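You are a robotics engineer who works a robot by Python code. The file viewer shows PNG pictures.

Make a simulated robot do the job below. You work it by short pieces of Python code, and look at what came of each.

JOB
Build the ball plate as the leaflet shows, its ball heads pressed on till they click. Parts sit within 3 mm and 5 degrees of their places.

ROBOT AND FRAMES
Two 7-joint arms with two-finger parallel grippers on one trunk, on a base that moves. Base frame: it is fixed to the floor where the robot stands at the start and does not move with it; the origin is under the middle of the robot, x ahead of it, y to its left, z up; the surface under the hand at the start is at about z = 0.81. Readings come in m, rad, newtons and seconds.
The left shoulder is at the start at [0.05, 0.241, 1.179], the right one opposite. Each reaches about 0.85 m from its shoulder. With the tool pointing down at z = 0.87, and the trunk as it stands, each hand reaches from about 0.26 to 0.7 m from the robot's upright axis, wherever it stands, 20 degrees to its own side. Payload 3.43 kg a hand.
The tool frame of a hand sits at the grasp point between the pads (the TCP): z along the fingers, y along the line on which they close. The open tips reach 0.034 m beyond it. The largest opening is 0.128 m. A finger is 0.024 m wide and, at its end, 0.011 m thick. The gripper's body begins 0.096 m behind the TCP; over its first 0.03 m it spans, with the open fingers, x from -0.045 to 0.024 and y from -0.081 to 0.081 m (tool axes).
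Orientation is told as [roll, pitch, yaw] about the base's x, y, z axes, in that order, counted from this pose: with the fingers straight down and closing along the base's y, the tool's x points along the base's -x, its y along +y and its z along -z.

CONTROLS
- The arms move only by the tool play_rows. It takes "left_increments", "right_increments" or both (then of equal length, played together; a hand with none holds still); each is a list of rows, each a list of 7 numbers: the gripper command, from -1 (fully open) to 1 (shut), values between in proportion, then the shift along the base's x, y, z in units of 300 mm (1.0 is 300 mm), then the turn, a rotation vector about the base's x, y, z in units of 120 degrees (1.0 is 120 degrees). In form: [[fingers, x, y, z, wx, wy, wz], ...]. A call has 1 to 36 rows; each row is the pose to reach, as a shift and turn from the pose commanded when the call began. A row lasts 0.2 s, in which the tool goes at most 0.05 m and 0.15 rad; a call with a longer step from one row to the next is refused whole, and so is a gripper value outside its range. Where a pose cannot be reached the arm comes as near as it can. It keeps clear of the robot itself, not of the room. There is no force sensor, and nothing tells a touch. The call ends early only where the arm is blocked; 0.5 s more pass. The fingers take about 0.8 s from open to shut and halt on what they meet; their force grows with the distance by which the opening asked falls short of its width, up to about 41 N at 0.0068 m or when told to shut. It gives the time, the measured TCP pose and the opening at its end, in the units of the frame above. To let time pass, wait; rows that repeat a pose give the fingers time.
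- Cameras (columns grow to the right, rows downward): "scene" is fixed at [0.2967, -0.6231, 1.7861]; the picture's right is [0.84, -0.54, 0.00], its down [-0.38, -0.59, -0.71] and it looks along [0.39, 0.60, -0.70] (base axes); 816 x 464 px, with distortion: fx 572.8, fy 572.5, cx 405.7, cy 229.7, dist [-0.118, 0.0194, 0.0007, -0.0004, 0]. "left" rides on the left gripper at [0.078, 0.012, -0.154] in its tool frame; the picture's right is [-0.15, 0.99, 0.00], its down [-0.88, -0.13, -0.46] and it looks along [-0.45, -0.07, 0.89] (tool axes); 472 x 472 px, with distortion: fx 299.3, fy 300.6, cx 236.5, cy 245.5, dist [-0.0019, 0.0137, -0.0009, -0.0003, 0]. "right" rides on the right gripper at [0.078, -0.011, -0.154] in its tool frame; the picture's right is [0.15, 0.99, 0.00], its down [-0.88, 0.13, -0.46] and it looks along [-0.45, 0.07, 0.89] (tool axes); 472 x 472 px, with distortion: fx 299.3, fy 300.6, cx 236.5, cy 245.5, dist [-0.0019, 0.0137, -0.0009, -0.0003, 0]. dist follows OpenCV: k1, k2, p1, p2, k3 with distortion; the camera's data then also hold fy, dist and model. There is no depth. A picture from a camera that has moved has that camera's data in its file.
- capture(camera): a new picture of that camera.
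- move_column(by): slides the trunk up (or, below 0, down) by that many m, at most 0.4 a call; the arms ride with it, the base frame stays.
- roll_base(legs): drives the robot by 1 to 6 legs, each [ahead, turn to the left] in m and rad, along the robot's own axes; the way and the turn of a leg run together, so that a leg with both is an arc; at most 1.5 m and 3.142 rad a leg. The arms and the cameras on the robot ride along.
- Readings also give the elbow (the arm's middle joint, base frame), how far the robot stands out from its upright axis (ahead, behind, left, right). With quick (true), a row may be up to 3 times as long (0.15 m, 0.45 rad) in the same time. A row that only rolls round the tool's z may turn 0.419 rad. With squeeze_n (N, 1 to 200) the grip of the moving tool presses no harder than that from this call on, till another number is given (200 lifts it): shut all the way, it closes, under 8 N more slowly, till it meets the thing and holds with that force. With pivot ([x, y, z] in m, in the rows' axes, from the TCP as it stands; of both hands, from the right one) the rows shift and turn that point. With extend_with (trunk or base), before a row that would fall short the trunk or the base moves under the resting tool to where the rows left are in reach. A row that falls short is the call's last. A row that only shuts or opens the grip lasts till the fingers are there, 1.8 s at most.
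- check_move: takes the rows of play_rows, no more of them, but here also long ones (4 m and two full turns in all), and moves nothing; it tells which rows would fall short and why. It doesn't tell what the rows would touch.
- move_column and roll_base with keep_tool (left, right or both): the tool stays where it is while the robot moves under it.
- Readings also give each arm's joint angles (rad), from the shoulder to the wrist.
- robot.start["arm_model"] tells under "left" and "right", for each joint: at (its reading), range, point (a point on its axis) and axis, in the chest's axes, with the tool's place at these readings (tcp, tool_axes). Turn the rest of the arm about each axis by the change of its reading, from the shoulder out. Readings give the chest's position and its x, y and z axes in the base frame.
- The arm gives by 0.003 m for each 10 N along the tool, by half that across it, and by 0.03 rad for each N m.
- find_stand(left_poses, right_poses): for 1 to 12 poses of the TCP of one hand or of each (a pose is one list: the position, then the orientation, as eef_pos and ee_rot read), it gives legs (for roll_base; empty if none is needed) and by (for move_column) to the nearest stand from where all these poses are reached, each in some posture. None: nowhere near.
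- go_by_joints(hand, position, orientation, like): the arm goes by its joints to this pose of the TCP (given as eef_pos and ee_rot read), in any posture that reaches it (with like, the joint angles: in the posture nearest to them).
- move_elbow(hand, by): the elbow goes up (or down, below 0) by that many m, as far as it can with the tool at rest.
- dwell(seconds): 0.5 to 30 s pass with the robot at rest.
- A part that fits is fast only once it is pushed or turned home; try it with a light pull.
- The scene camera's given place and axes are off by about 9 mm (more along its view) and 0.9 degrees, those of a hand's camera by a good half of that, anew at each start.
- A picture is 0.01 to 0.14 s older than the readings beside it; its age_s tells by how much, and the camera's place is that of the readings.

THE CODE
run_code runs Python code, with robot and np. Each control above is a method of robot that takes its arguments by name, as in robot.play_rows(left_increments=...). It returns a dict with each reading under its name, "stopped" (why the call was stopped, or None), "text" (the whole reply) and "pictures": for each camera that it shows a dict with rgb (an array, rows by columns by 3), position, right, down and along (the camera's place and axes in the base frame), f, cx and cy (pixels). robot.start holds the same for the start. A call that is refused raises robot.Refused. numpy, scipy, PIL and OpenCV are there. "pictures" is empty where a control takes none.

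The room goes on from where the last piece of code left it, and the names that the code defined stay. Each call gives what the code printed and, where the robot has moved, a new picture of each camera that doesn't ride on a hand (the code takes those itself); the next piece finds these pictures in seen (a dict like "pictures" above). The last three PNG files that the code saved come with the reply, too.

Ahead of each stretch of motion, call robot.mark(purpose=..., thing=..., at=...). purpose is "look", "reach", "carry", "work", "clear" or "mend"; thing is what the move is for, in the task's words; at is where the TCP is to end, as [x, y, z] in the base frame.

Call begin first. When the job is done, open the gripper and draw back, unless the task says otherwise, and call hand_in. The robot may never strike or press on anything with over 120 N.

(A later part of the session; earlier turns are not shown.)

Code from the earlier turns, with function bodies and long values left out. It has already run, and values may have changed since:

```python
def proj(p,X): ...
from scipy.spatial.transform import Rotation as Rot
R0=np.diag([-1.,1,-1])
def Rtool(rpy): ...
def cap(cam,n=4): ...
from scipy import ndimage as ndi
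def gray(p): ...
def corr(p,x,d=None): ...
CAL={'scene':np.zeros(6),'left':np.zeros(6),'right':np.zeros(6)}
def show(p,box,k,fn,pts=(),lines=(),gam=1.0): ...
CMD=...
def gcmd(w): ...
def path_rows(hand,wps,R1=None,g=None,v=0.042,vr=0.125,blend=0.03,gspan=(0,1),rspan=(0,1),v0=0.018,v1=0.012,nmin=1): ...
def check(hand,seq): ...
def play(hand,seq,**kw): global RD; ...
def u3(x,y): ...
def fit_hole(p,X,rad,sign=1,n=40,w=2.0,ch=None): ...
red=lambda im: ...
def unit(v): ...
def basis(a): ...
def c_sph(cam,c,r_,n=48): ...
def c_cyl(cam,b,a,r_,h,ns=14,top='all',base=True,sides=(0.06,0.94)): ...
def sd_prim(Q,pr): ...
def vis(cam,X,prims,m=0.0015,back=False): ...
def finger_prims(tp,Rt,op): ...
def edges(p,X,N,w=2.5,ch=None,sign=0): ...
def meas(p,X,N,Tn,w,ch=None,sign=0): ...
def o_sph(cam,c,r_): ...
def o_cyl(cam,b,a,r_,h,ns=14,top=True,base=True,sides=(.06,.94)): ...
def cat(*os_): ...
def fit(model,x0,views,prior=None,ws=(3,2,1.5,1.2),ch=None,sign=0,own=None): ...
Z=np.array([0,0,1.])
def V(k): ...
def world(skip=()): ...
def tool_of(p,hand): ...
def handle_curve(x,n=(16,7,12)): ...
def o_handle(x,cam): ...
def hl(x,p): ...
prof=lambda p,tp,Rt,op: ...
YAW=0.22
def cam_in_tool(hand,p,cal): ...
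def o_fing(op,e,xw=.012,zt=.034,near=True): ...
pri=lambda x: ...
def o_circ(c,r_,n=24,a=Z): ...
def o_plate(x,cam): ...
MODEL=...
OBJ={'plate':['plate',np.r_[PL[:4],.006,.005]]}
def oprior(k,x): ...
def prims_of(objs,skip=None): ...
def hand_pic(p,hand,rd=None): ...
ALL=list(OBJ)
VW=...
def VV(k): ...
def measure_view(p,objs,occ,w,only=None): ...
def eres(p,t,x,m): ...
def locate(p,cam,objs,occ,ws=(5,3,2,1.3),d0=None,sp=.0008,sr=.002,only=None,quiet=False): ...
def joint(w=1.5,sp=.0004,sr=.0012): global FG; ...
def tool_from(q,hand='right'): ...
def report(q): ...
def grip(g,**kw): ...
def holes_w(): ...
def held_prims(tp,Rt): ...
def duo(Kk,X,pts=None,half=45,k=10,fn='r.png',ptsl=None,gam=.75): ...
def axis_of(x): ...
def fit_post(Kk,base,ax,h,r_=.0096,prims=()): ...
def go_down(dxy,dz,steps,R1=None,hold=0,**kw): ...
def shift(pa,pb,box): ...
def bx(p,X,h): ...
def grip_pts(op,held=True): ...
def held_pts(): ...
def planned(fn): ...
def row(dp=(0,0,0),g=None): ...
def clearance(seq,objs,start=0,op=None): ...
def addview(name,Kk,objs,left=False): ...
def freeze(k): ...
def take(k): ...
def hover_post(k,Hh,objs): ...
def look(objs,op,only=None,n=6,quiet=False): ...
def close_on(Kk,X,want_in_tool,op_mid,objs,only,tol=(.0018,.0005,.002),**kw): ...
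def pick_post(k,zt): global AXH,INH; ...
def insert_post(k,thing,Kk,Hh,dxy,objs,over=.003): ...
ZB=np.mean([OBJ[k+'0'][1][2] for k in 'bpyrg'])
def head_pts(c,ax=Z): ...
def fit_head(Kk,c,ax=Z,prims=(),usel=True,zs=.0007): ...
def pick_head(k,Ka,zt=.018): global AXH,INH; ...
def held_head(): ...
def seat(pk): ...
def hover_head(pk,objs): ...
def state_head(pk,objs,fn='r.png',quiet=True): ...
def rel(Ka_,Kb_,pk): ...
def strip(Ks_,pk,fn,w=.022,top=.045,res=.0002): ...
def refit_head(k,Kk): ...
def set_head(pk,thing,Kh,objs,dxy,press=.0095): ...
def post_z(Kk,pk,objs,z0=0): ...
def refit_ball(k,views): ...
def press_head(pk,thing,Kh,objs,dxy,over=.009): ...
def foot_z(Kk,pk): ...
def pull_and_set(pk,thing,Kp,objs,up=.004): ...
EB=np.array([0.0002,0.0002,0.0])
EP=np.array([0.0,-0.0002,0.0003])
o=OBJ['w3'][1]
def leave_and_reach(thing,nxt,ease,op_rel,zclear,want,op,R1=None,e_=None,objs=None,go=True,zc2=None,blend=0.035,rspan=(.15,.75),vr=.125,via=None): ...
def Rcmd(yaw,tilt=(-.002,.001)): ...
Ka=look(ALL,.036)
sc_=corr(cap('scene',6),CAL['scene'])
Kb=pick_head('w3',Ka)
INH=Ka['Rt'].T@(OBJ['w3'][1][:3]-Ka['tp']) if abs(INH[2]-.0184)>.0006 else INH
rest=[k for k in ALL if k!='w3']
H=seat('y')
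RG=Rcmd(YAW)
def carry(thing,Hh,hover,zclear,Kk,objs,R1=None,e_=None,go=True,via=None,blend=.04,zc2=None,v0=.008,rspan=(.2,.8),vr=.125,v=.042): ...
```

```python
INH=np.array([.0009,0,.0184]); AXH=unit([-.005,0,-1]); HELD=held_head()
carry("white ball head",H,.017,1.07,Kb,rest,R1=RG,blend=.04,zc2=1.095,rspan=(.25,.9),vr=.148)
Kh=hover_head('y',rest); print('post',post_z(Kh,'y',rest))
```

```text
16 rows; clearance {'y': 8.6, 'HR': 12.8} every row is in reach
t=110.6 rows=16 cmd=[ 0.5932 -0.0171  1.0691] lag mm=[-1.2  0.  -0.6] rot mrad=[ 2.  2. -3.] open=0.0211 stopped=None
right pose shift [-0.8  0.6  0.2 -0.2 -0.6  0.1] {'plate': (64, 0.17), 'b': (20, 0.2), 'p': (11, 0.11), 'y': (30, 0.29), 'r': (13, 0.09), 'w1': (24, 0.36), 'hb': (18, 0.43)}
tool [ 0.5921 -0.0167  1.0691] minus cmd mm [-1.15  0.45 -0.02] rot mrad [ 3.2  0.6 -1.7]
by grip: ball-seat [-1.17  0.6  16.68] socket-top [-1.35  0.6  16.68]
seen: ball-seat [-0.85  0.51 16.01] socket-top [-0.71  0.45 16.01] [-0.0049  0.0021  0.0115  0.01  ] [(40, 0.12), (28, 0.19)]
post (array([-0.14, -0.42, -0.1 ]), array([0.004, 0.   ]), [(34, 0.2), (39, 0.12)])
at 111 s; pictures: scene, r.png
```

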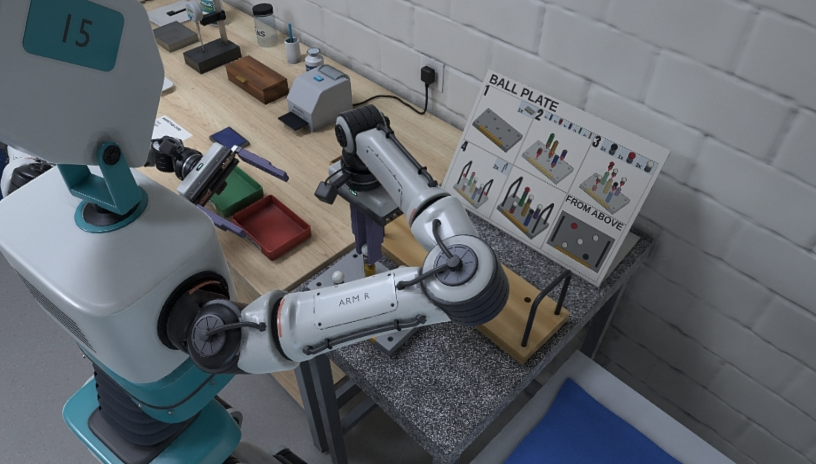

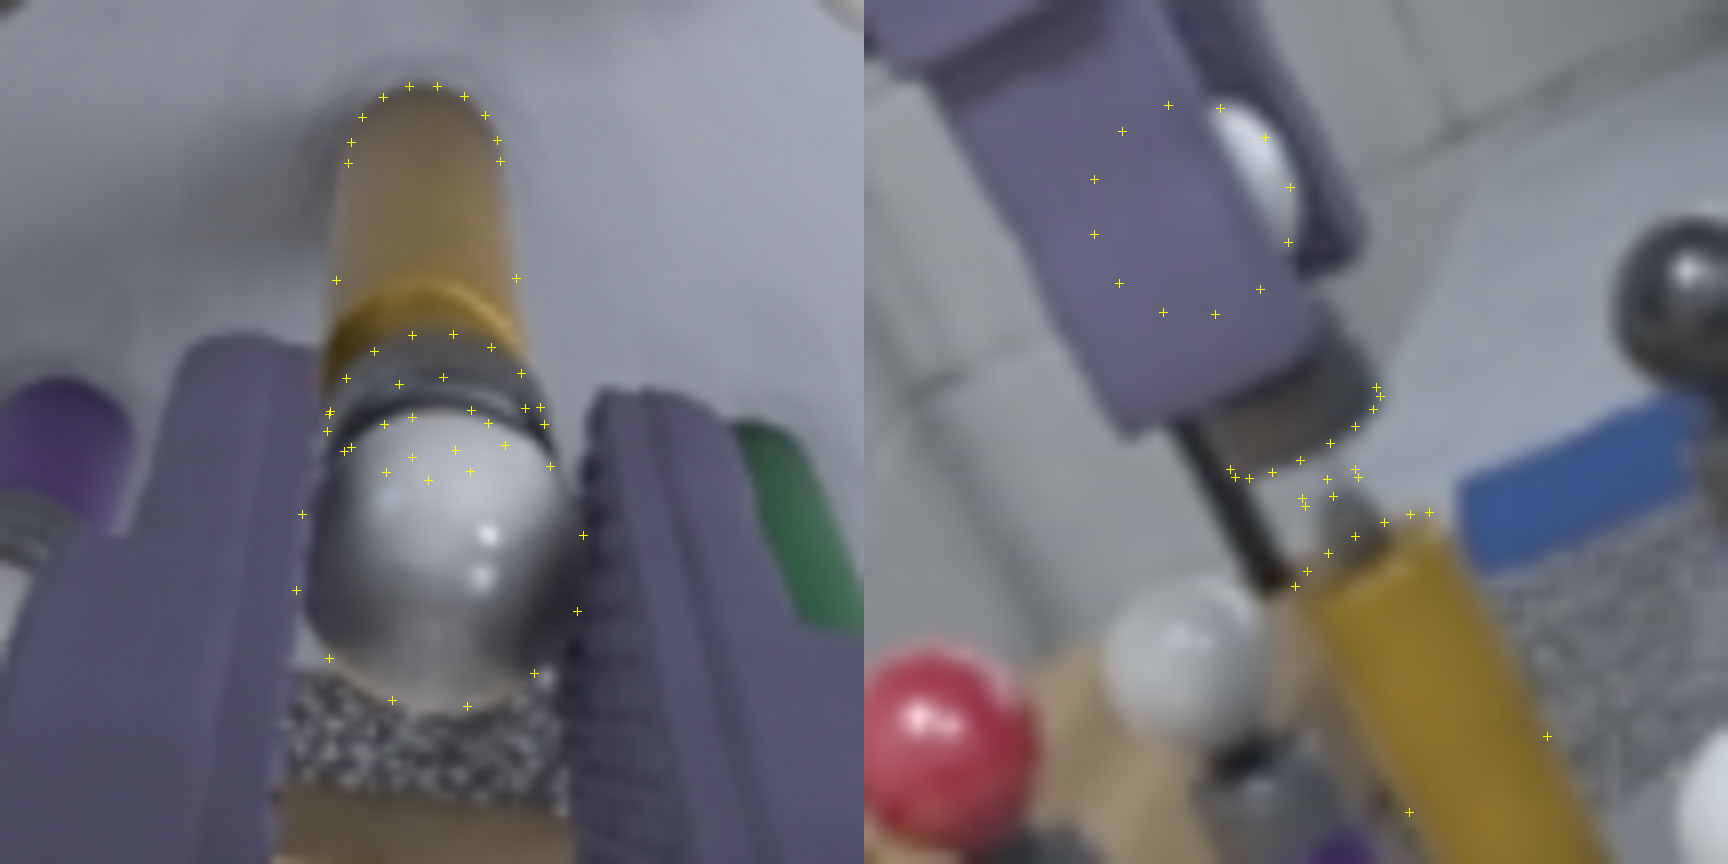

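```python
Kp=press_head('y',"white ball head",Kh,rest,[.0006,-.0008])
ok=False
if Kp['c'][2]-seat('y')[2]<.0015:
    Kd,ok=pull_and_set('y',"white ball head",Kp,rest)
```

```text
t=112.2 rows=8 cmd=[ 0.5938 -0.0179  1.0435] lag mm=[0.1 0.  9.7] rot mrad=[ 9. -6. -4.] open=0.0211 stopped=None
tool [ 0.5939 -0.0178  1.0537] minus cmd mm [ 0.05  0.1  10.19] rot mrad [ 9.1 -5.6 -2.5]
  by grip: ball-seat [ 0.73 -0.44  1.21]  force ~ 32 N
  seen: ball-seat [ 1.45 -0.45 -0.34] [0.0268 0.0003] [(42, 0.19), (29, 0.12)]
  foot (array([-0.08, -0.55,  0.04]), array([0.011, 0.008]), [(32, 0.12), (39, 0.19)])
t=113.1 rows=3 cmd=[ 0.5938 -0.0179  1.0577] lag mm=[-0.7 -0.9  1.1] rot mrad=[ 5. -1. -3.] open=0.0211 stopped=None
tool [ 0.5928 -0.0187  1.058 ] minus cmd mm [-1.01 -0.73  0.39] rot mrad [ 5.7 -2.1 -2.9]
  PULL: hand rose 4.39 mm, foot rose 2.70 mm
CHECK
at 113 s; pictures: scene, r.png, z.png
```

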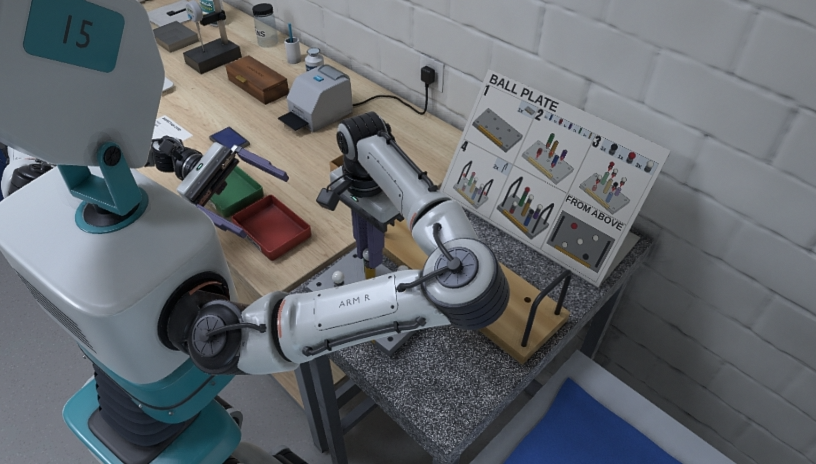

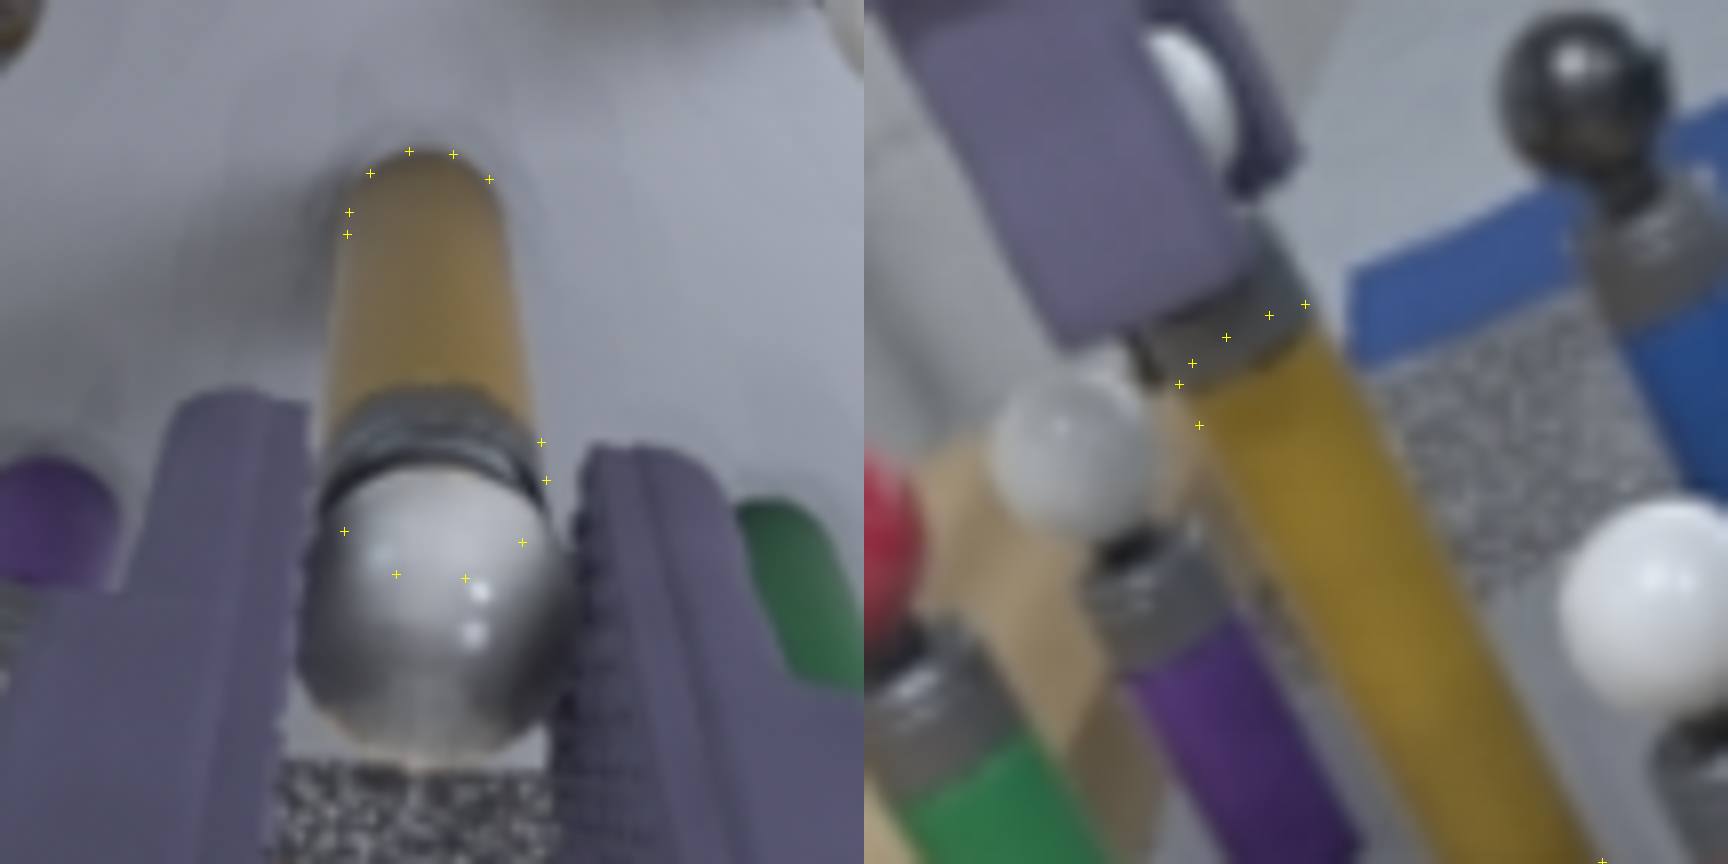

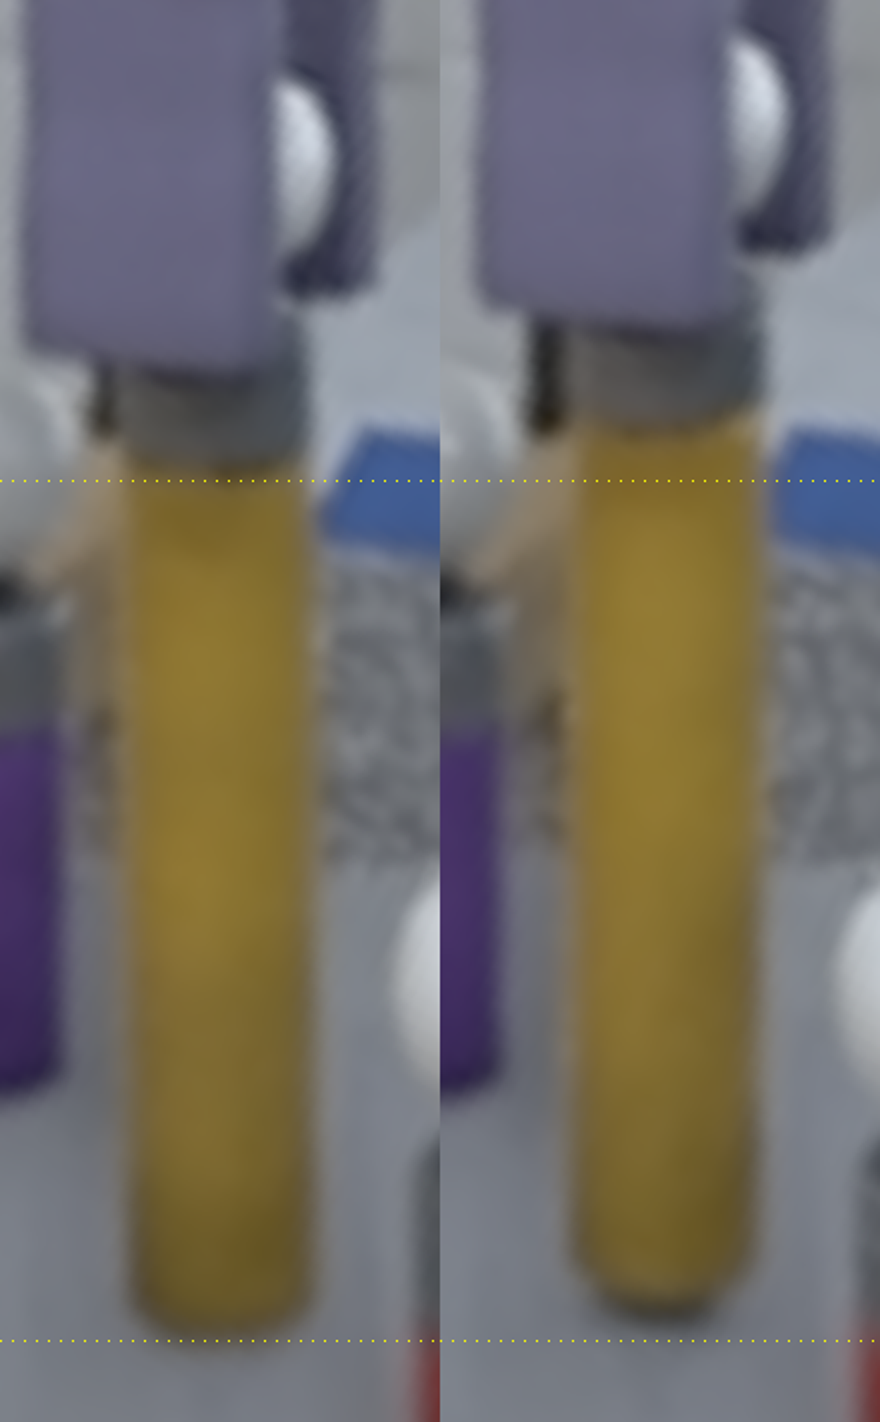

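```python
S=seat('y'); robot.mark(purpose="work",thing="white ball head",at=list(map(float,S+Z*INH[2])))
go_down([.0003,.0003],.0072,[4,3])
Kd=look(rest,RD['right_opening'],only=[k for k in rest if k!='y'],quiet=True); f2=post_z(Kd,'y',rest); print(f2,foot_z(Kd,'y')-foot_z(Kp,'y'),((Kd['tp']+Kd['Rt']@INH-S)*1000).round(2))
OBJ['y'][1][:2]+=f2[0][:2]/1000; OBJ['w3'][1][:3]=seat('y')+Z*.0005; HELD=[]
o=OBJ['HR'][1]; print(o)
leave_and_reach("white ball head","right handle",.003,.038,1.125,o[:3]+Z*.022,.030,R1=Rcmd(o[3],(-.003,.001)),zc2=1.13,go=False)
```

```text
t=113.9 rows=2 cmd=[ 0.5941 -0.0176  1.0505] lag mm=[1.2 0.8 3.9] rot mrad=[ 5. -1. -1.] open=0.0211 stopped=None
tool [ 0.5943 -0.0177  1.0538] minus cmd mm [ 0.17 -0.1   3.36] rot mrad [ 5.2 -0.4 -2.4]
(array([ 0.65, -0.33, -0.11]), array([0.005, 0.002]), [(31, 0.12), (39, 0.1)]) 0.10000000000000009 [ 1.06 -0.42  1.38]
[ 0.8154 -0.2508  1.0533  0.2058  0.05    0.0207  0.0047  0.1198 -0.0005  0.0023]
16 rows; clearance {'w3': 8.2, 'HR': 9.8} every row is in reach
at 114 s; pictures: scene
```

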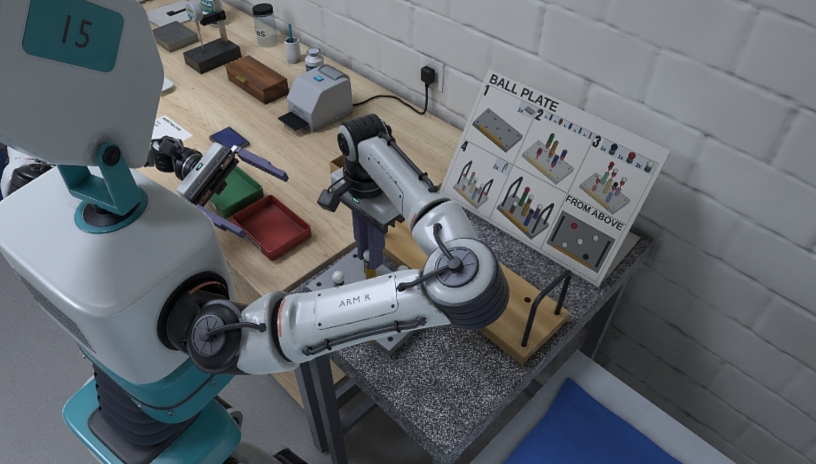

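```python
MODEL['plate']=lambda x,cam:o_plate(x,cam) if len(x)==6 else cat(*[o_circ(np.r_[x[2*i:2*i+2],x[10]],x[11],16) for i in range(5)])
OBJ['board']=['plate',np.r_[np.ravel([OBJ[k+'0'][1][:2] for k in 'bpyrg']),ZB,.0061]]; ALL=ALL+['board']
leave_and_reach("white ball head","right handle",.003,.038,1.125,o[:3]+Z*.022,.030,R1=Rcmd(o[3],(-.003,.001)),zc2=1.13)
Ka=look(ALL,.030)
def h_in_tool(Kk,x):
    Rh=Rot.from_euler('z',x[3]).as_matrix()@Rot.from_rotvec([x[8],x[9],0]).as_matrix()
    print('bar in tool mm',(Kk['Rt'].T@(x[:3]-Kk['tp'])*1000).round(2),'turn of handle against tool mrad',(Rot.from_matrix(Rh@(Kk['Rt']@R0).T).as_rotvec()*1000).round(1)); return Rh
h_in_tool(Ka,o)
show(Ka['q'],(0,0,472,400),3,'r.png',pts=proj(Ka['q'],o_handle(o,Ka['q']['position'])[0][::2]),gam=.8); show(Ka['ql'],(140,90,340,300),6,'l.png',gam=.8)
```

```text
16 rows; clearance {'w3': 8.2, 'HR': 9.8} every row is in reach
t=114.5 rows=2 cmd=[ 0.5941 -0.0176  1.0535] lag mm=[1.2 0.9 0.9] rot mrad=[ 5. -1. -1.] open=0.0382 stopped=None
t=117.7 rows=14 cmd=[ 0.8152 -0.251   1.0753] lag mm=[-0.7 -0.5 -0.2] rot mrad=[ 5. -1. -4.] open=0.0301 stopped=None
right pose shift [-0.5  0.3 -0.   0.   0.2 -0.1] {'plate': (16, 0.17), 'HR': (43, 0.22), 'board': (48, 1.09)}
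tool [ 0.8147 -0.2517  1.0751] minus cmd mm [-0.5  -0.72 -0.18] rot mrad [ 5.3 -0.9 -3.7]
bar in tool mm [-0.87  0.71 21.82] turn of handle against tool mrad [-3.2  2.1  3.7]
at 118 s; pictures: scene, r.png, l.png
```

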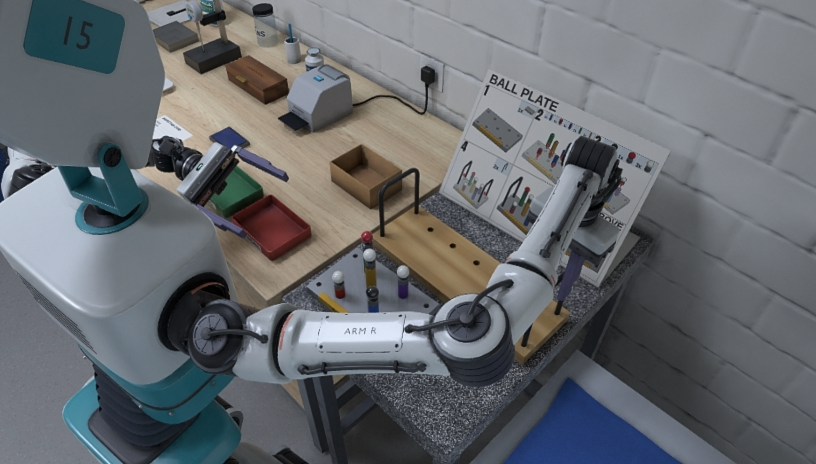

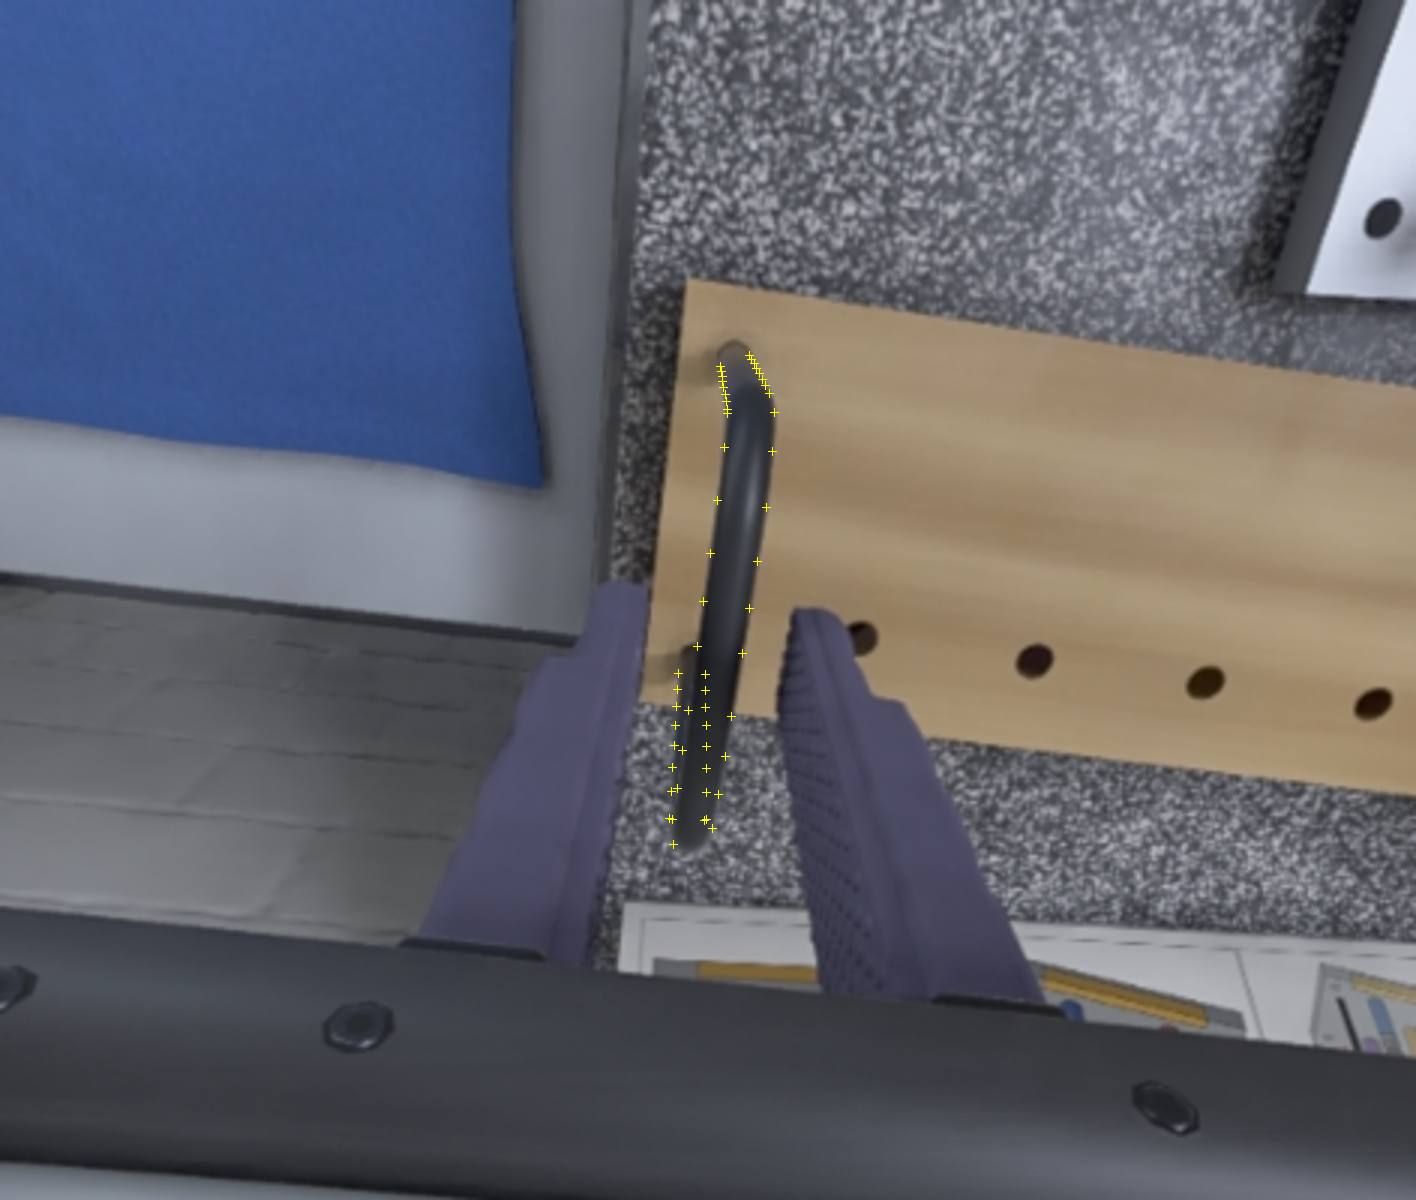

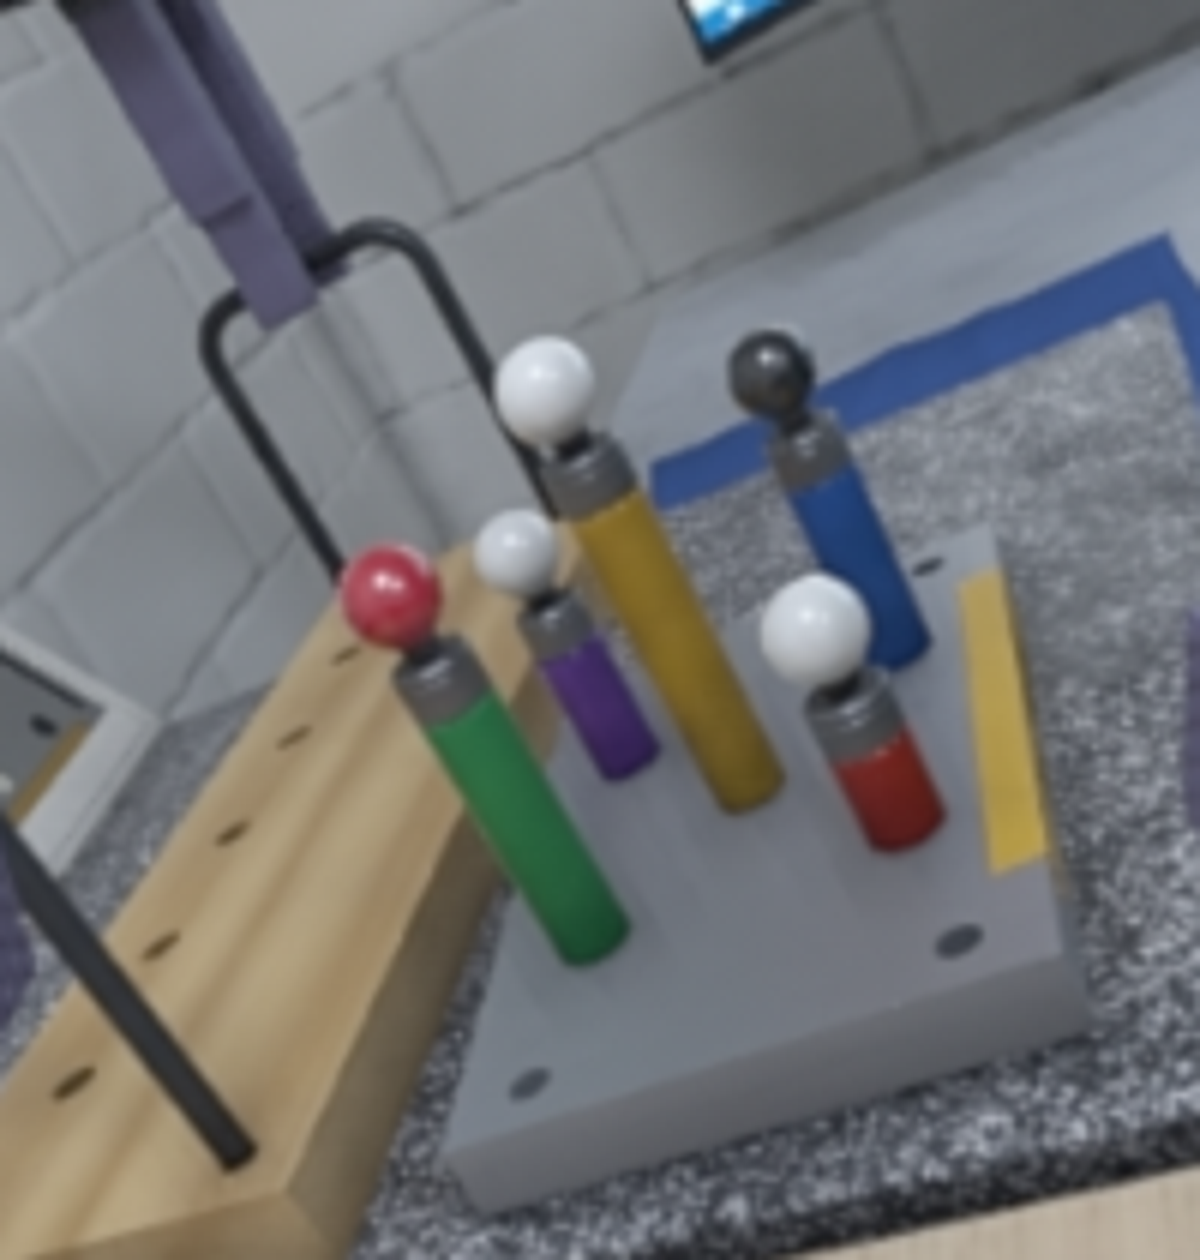

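```python
xb,info,_=fit(lambda x,cam:MODEL['plate'](np.r_[OBJ['board'][1][:11],x[0]],cam),[.0068],[(Ka['q'],Ka['vr']['occ'])],ch=lambda im:im.mean(-1),sign=1); print(xb,info); OBJ['board'][1][11]=xb[0]
grip(1)
rest=[k for k in ALL if k!='HR']
Kb=look(ALL,RD['right_opening'],only=rest)
def Rh_of(x): return Rot.from_euler('z',x[3]).as_matrix()@Rot.from_rotvec([x[8],x[9],0]).as_matrix()
def self_vis(x,cam,X):
    """outline points not hidden by the handle's own other parts"""
    Cc=handle_curve(x)[0]; n=len(Cc); ii=[0,15,20,n-21,n-16,n-1]; ok=np.ones(len(X),bool); idx=np.r_[np.arange(n),np.arange(n)]
    for i,j in zip(ii,ii[1:]):
        pr=[('c',Cc[i],unit(Cc[j]-Cc[i]),x[6],np.linalg.norm(Cc[j]-Cc[i]))]; far=(idx<i-4)|(idx>j+4)
        ok[far]&=vis(cam,X[far],pr,m=.0012)
    return ok
def fit_handle(Kk,x0,objs,extra=(),sd=(.001,.001,.0006,.006,.02,.02)):
    fp=finger_prims(Kk['tp'],Kk['Rt'],Kk['op'])+prims_of(objs)
    full=lambda y:np.r_[y[:4],x0[4:6],y[6],x0[7],y[4:6]]; y0=np.r_[x0[:4],x0[8:10],x0[6]]
    y,info,M=fit(lambda y,cam:o_handle(full(y),cam),y0,[(Kk['q'],fp),(Kk['ql'],fp+VW['l3']['occ'])]+[(p,oc+fp) for p,oc in extra],prior=lambda y:(y-y0)/np.r_[sd,.0002],ws=(3,2,1.3),ch=lambda im:im.mean(-1),sign=1,own=lambda y,cam,X:self_vis(full(y),cam,X))
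    return full(y),info
xh,info=fit_handle(Kb,o,rest); print(((xh-o)*1000).round(2),info); Rh=h_in_tool(Kb,xh)
INH=Kb['Rt'].T@(xh[:3]-Kb['tp']); RIN=Kb['Rt'].T@Rh
show(Kb['q'],(170,90,310,300),6,'r.png',pts=proj(Kb['q'],o_handle(xh,Kb['q']['position'])[0][::2]),gam=.7)
```

```text
[0.0067] [(51, 0.19)]
t=118.5 rows=1 cmd=[ 0.8152 -0.251   1.0753] lag mm=[-0.7 -0.4 -0.1] rot mrad=[ 5. -1. -4.] open=0.0085 stopped=None
right pose shift [-0.3  0.   0.2  0.7 -0.2  0.6] {'plate': (16, 0.1), 'board': (64, 0.19)}
tool [ 0.8149 -0.2517  1.0755] minus cmd mm [-0.27 -0.74  0.14] rot mrad [ 5.9 -1.4 -2.8]
[ 0.01 -0.88  0.44 -0.78  0.    0.    0.05  0.    0.75  3.39] [(47, 0.11), (84, 0.2)]
bar in tool mm [-0.46 -0.1  21.71] turn of handle against tool mrad [-3.8  6.1  2. ]
at 119 s; pictures: scene, r.png
```

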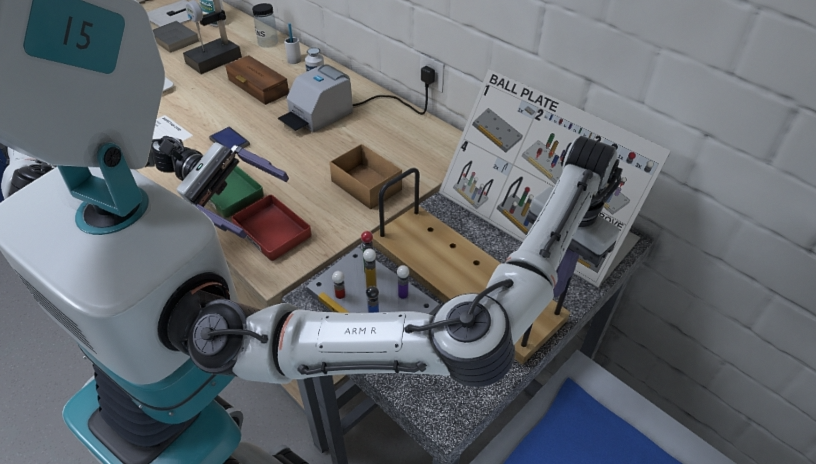

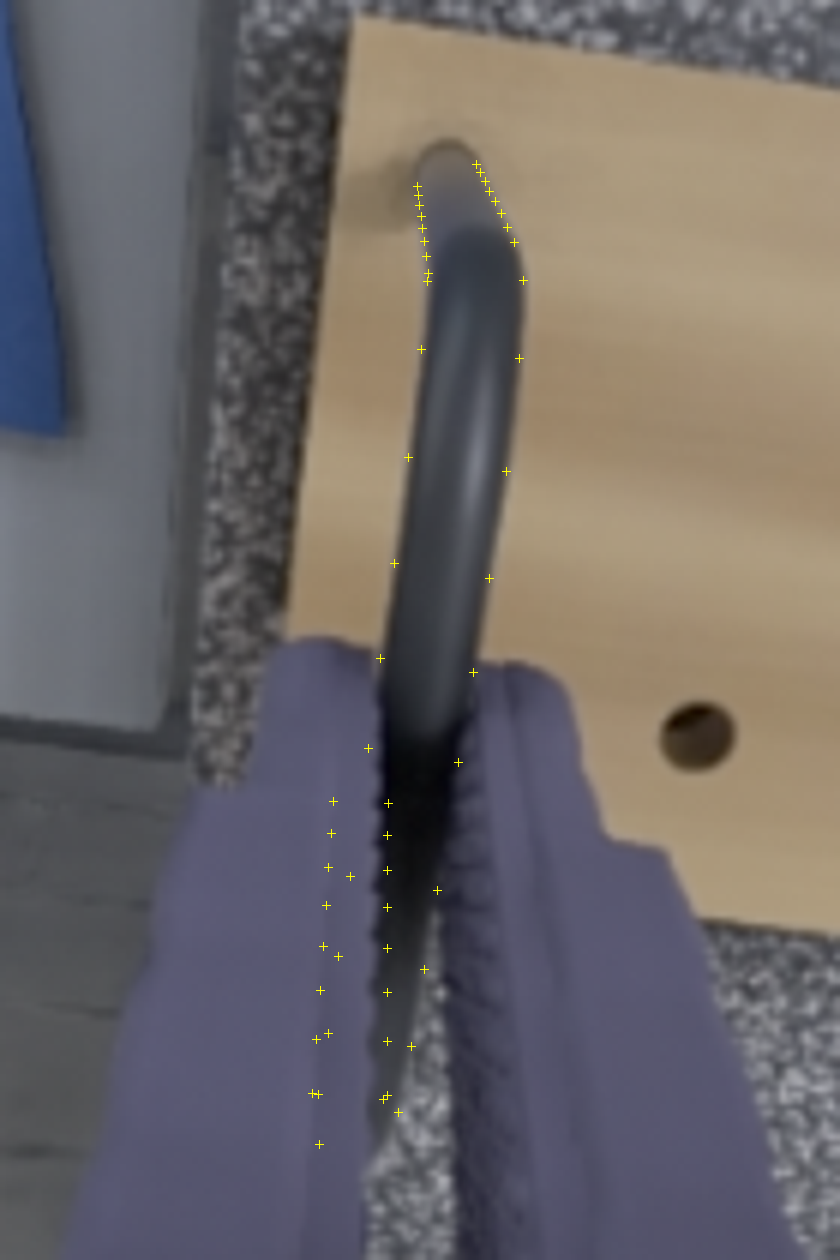

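```python
HT=0.1277
def held_handle(L_=.145):
    return [('c',INH+RIN@np.array([s_*.05,0,-L_]),RIN@Z,.0046,L_-.01) for s_ in(-1,1)]+[('c',INH+RIN@np.array([-.04,0,0]),RIN@np.array([1.,0,0]),.0046,.08)]
HELD=held_handle()
hw=holes_w(); H=(hw['FR']+hw['BR'])/2+Z*HT; PY=OBJ['plate'][1][3]
R1=Rot.from_euler('z',PY-xh[3]).as_matrix()@CMD['right'][1]
EP=np.array([-0.0002,-0.0003,0.0003])
carry("right handle",H,.027,1.135,Kb,rest,R1=R1,blend=.028,v0=.006,rspan=(.25,.8),v=.038)
Kh=look(rest,RD['right_opening'])
def pose_from_tool(Kk,x0,Lg):
    Rh=Kk['Rt']@RIN; yaw=np.arctan2(Rh[1,0],Rh[0,0]); rv=Rot.from_matrix(Rot.from_euler('z',-yaw).as_matrix()@Rh).as_rotvec()
    return np.r_[Kk['tp']+Kk['Rt']@INH,yaw,.05,.0203,.0046,Lg,rv[:2]]
def tips(x,Lg): return [x[:3]+Rh_of(x)@np.array([s_*.05,0,-Lg]) for s_ in(-1,1)]
xg=pose_from_tool(Kh,xh,.13); xs,info=fit_handle(Kh,xg,rest); print(xg,xs,info,sep='\n')
for nm,x in(('grip',xg),('seen',xs)): print(nm,[((t-hw[k])*1000).round(2) for t,k in zip(tips(x,.14),('FR','BR'))])
def hview(Kk,x,ks,Lg=.14):
    pts=lambda cam:np.r_[o_handle(x,cam)[0][::2],np.concatenate([o_circ(hw[k],.0052,8)[0] for k in ks]),np.concatenate([o_circ(t,.0045,4)[0] for t in tips(x,Lg)])]
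    duo(Kk,hw[ks[0]]+Z*.015,pts,half=36,k=12)
    c=proj(Kk['ql'],x[:3]-Z*.07)[0].astype(int); show(Kk['ql'],(c[0]-80,c[1]-75,c[0]+80,c[1]+85),8,'l.png',pts=proj(Kk['ql'],pts(Kk['ql']['position'])),gam=.75)
hview(Kh,xs,('FR','BR'))
```

```text
14 rows; clearance {} every row is in reach
t=121.7 rows=14 cmd=[ 0.6194 -0.1084  1.0973] lag mm=[-1.5 -1.2  1. ] rot mrad=[ 9.  1. -4.] open=0.0085 stopped=None
right pose shift [ 0.1  0.9 -1.4 -0.4 -0.8 -0.8] {'plate': (32, 0.21), 'b': (27, 0.11), 'p': (13, 0.21), 'y': (30, 0.21), 'r': (23, 0.1), 'g': (6, 0.11), 'hr': (24, 0.42), 'w1': (24, 0.3), 'w3': (22, 0.4), 'hb': (23, 0.41), 'HL': (10, 0.11)}
tool [ 0.6181 -0.1089  1.0979] minus cmd mm [-1.27 -0.51  0.58] rot mrad [ 7.5  0.1 -3.9]
[ 0.6186 -0.1088  1.0762  0.2856  0.05    0.0203  0.0046  0.13    0.002   0.0064]
[ 0.6186 -0.1088  1.0769  0.2845  0.05    0.0203  0.0047  0.13    0.0035  0.0028]
[(51, 0.11), (90, 0.11)]
grip [array([-2.04, -0.11, 15.3 ]), array([-2.01, -0.22, 14.66])]
seen [array([-1.62,  0.29, 15.82]), array([-1.55,  0.07, 15.54])]
at 122 s; pictures: scene, r.png, l.png
```

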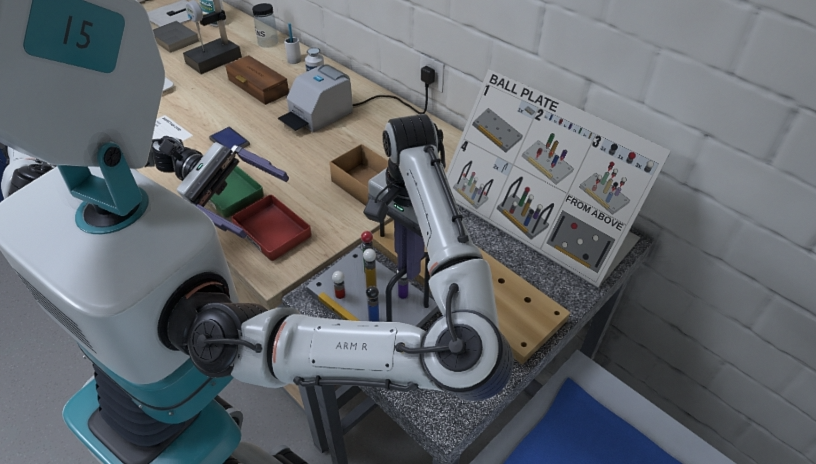

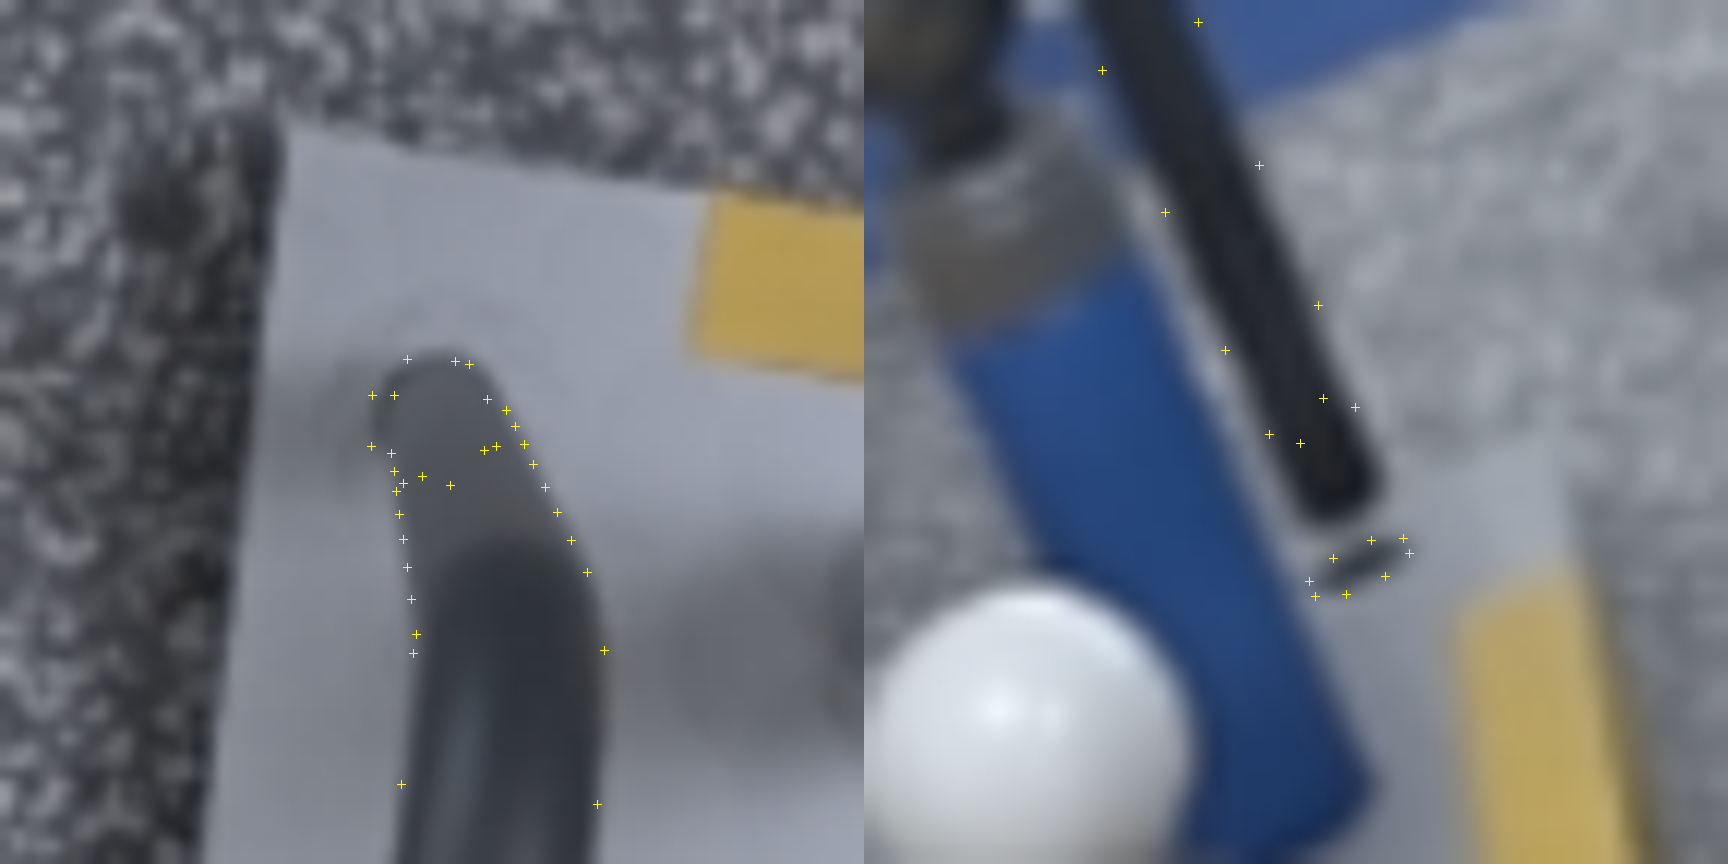

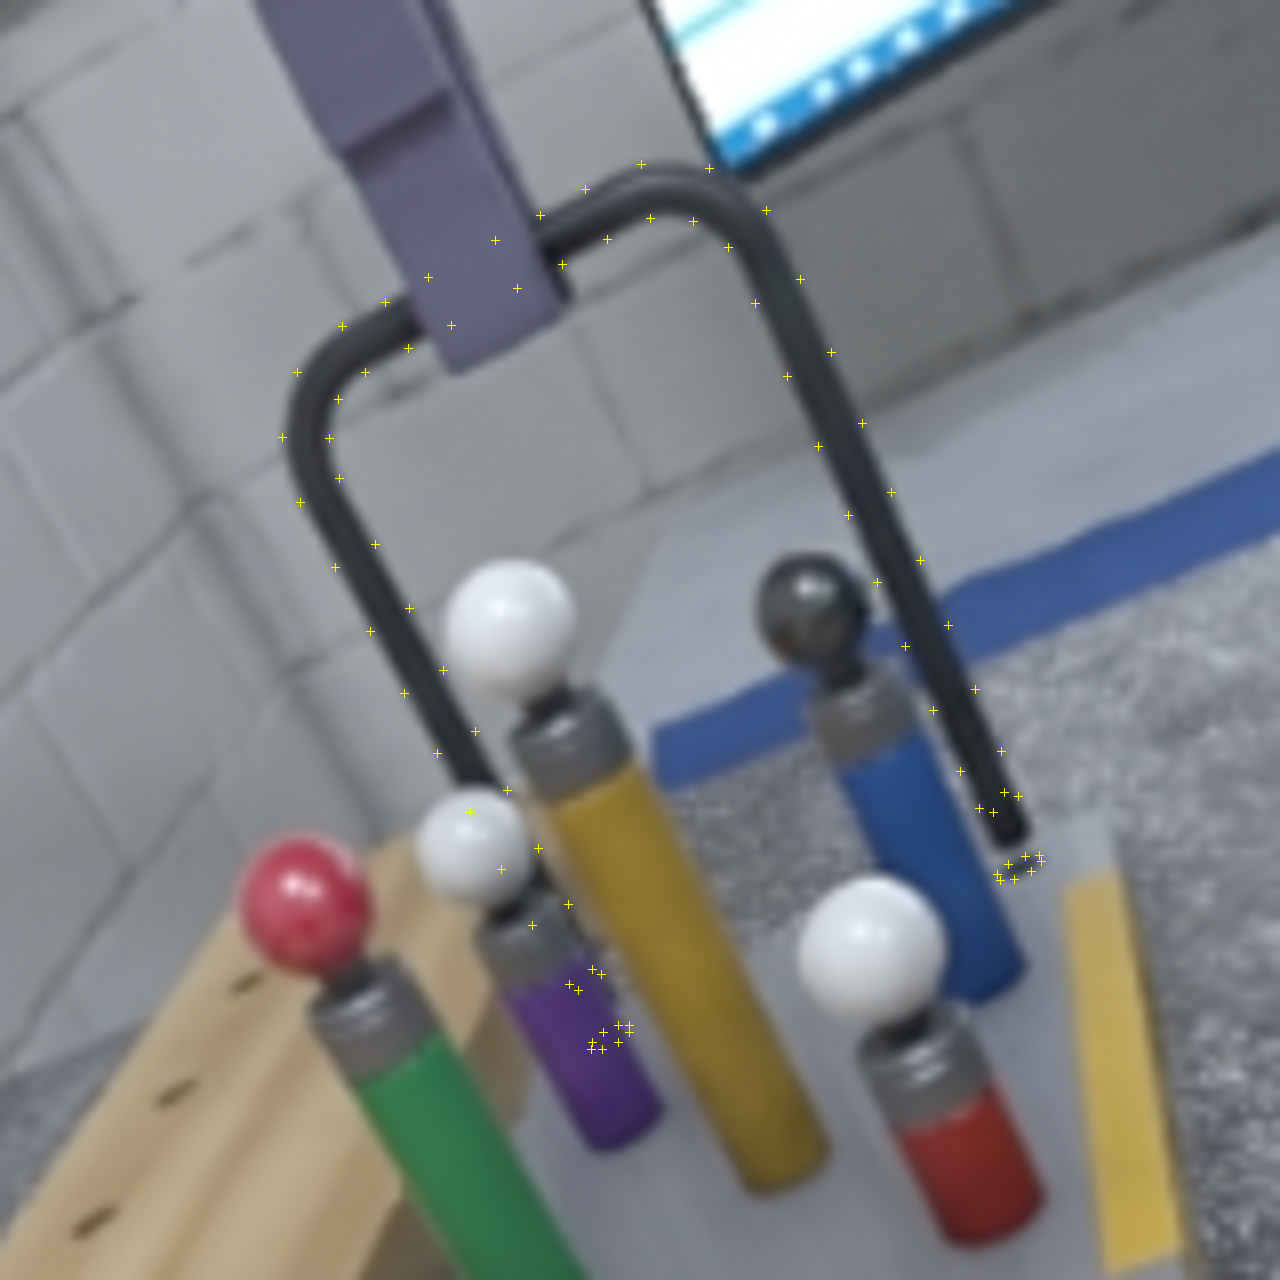

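```python
def leg_len(Kk,x,s_=-1):
    p=Kk['ql']; Ls=np.arange(.135,.156,.0001); X=np.array([x[:3]+Rh_of(x)@[s_*.05,0,-L_] for L_ in Ls]); n=unit((p['position']-X[0])*[1,1,0])
    U=proj(p,X+n*.0035); v=ndi.map_coordinates(gray(p),[U[:,1],U[:,0]],order=3); return Ls[np.argmax(np.gradient(v))]
LG=leg_len(Kh,xs); print('leg',LG)
xg=pose_from_tool(Kh,xh,LG-.004); xs,info=fit_handle(Kh,xg,rest)
T_=[t-hw[k] for t,k in zip(tips(xs,LG),('FR','BR'))]; print((np.array(T_)*1000).round(2))
m=np.mean(T_,0); robot.mark(purpose="carry",thing="right handle",at=list(map(float,Kh['tp']-m-Z*.018)))
go_down(-m[:2]*.9,m[2]-.003,[1,1])
Kh2=look(rest,RD['right_opening'],quiet=True)
def measure_handle(Kk,ks):
    xg=pose_from_tool(Kk,xh,LG-.004); xs,info=fit_handle(Kk,xg,rest)
    for nm,x in(('grip',xg),('seen',xs)): print(nm,[((t-hw[k])*1000).round(2) for t,k in zip(tips(x,LG),ks)],x[[3,8,9]])
    hview(Kk,xs,ks,LG); return xg,xs
xg,xs=measure_handle(Kh2,('FR','BR'))
```

```text
leg 0.15549999999999775
[[-1.71  0.37  0.33]
 [-1.64  0.15  0.03]]
t=122.5 rows=2 cmd=[ 0.6209 -0.1086  1.1002] lag mm=[-0.2 -0.5  0.4] rot mrad=[ 9.  1. -4.] open=0.0085 stopped=None
tool [ 0.6205 -0.1092  1.1001] minus cmd mm [-0.4  -0.55 -0.07] rot mrad [ 7.5 -0.9 -3.3]
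grip [array([ 0.43, -0.4 ,  1.93]), array([ 0.44, -0.45,  1.39])] [0.2863 0.0018 0.0054]
seen [array([0.96, 0.11, 2.24]), array([0.98, 0.05, 2.18])] [0.2861 0.0038 0.0006]
at 123 s; pictures: scene, r.png, l.png
```

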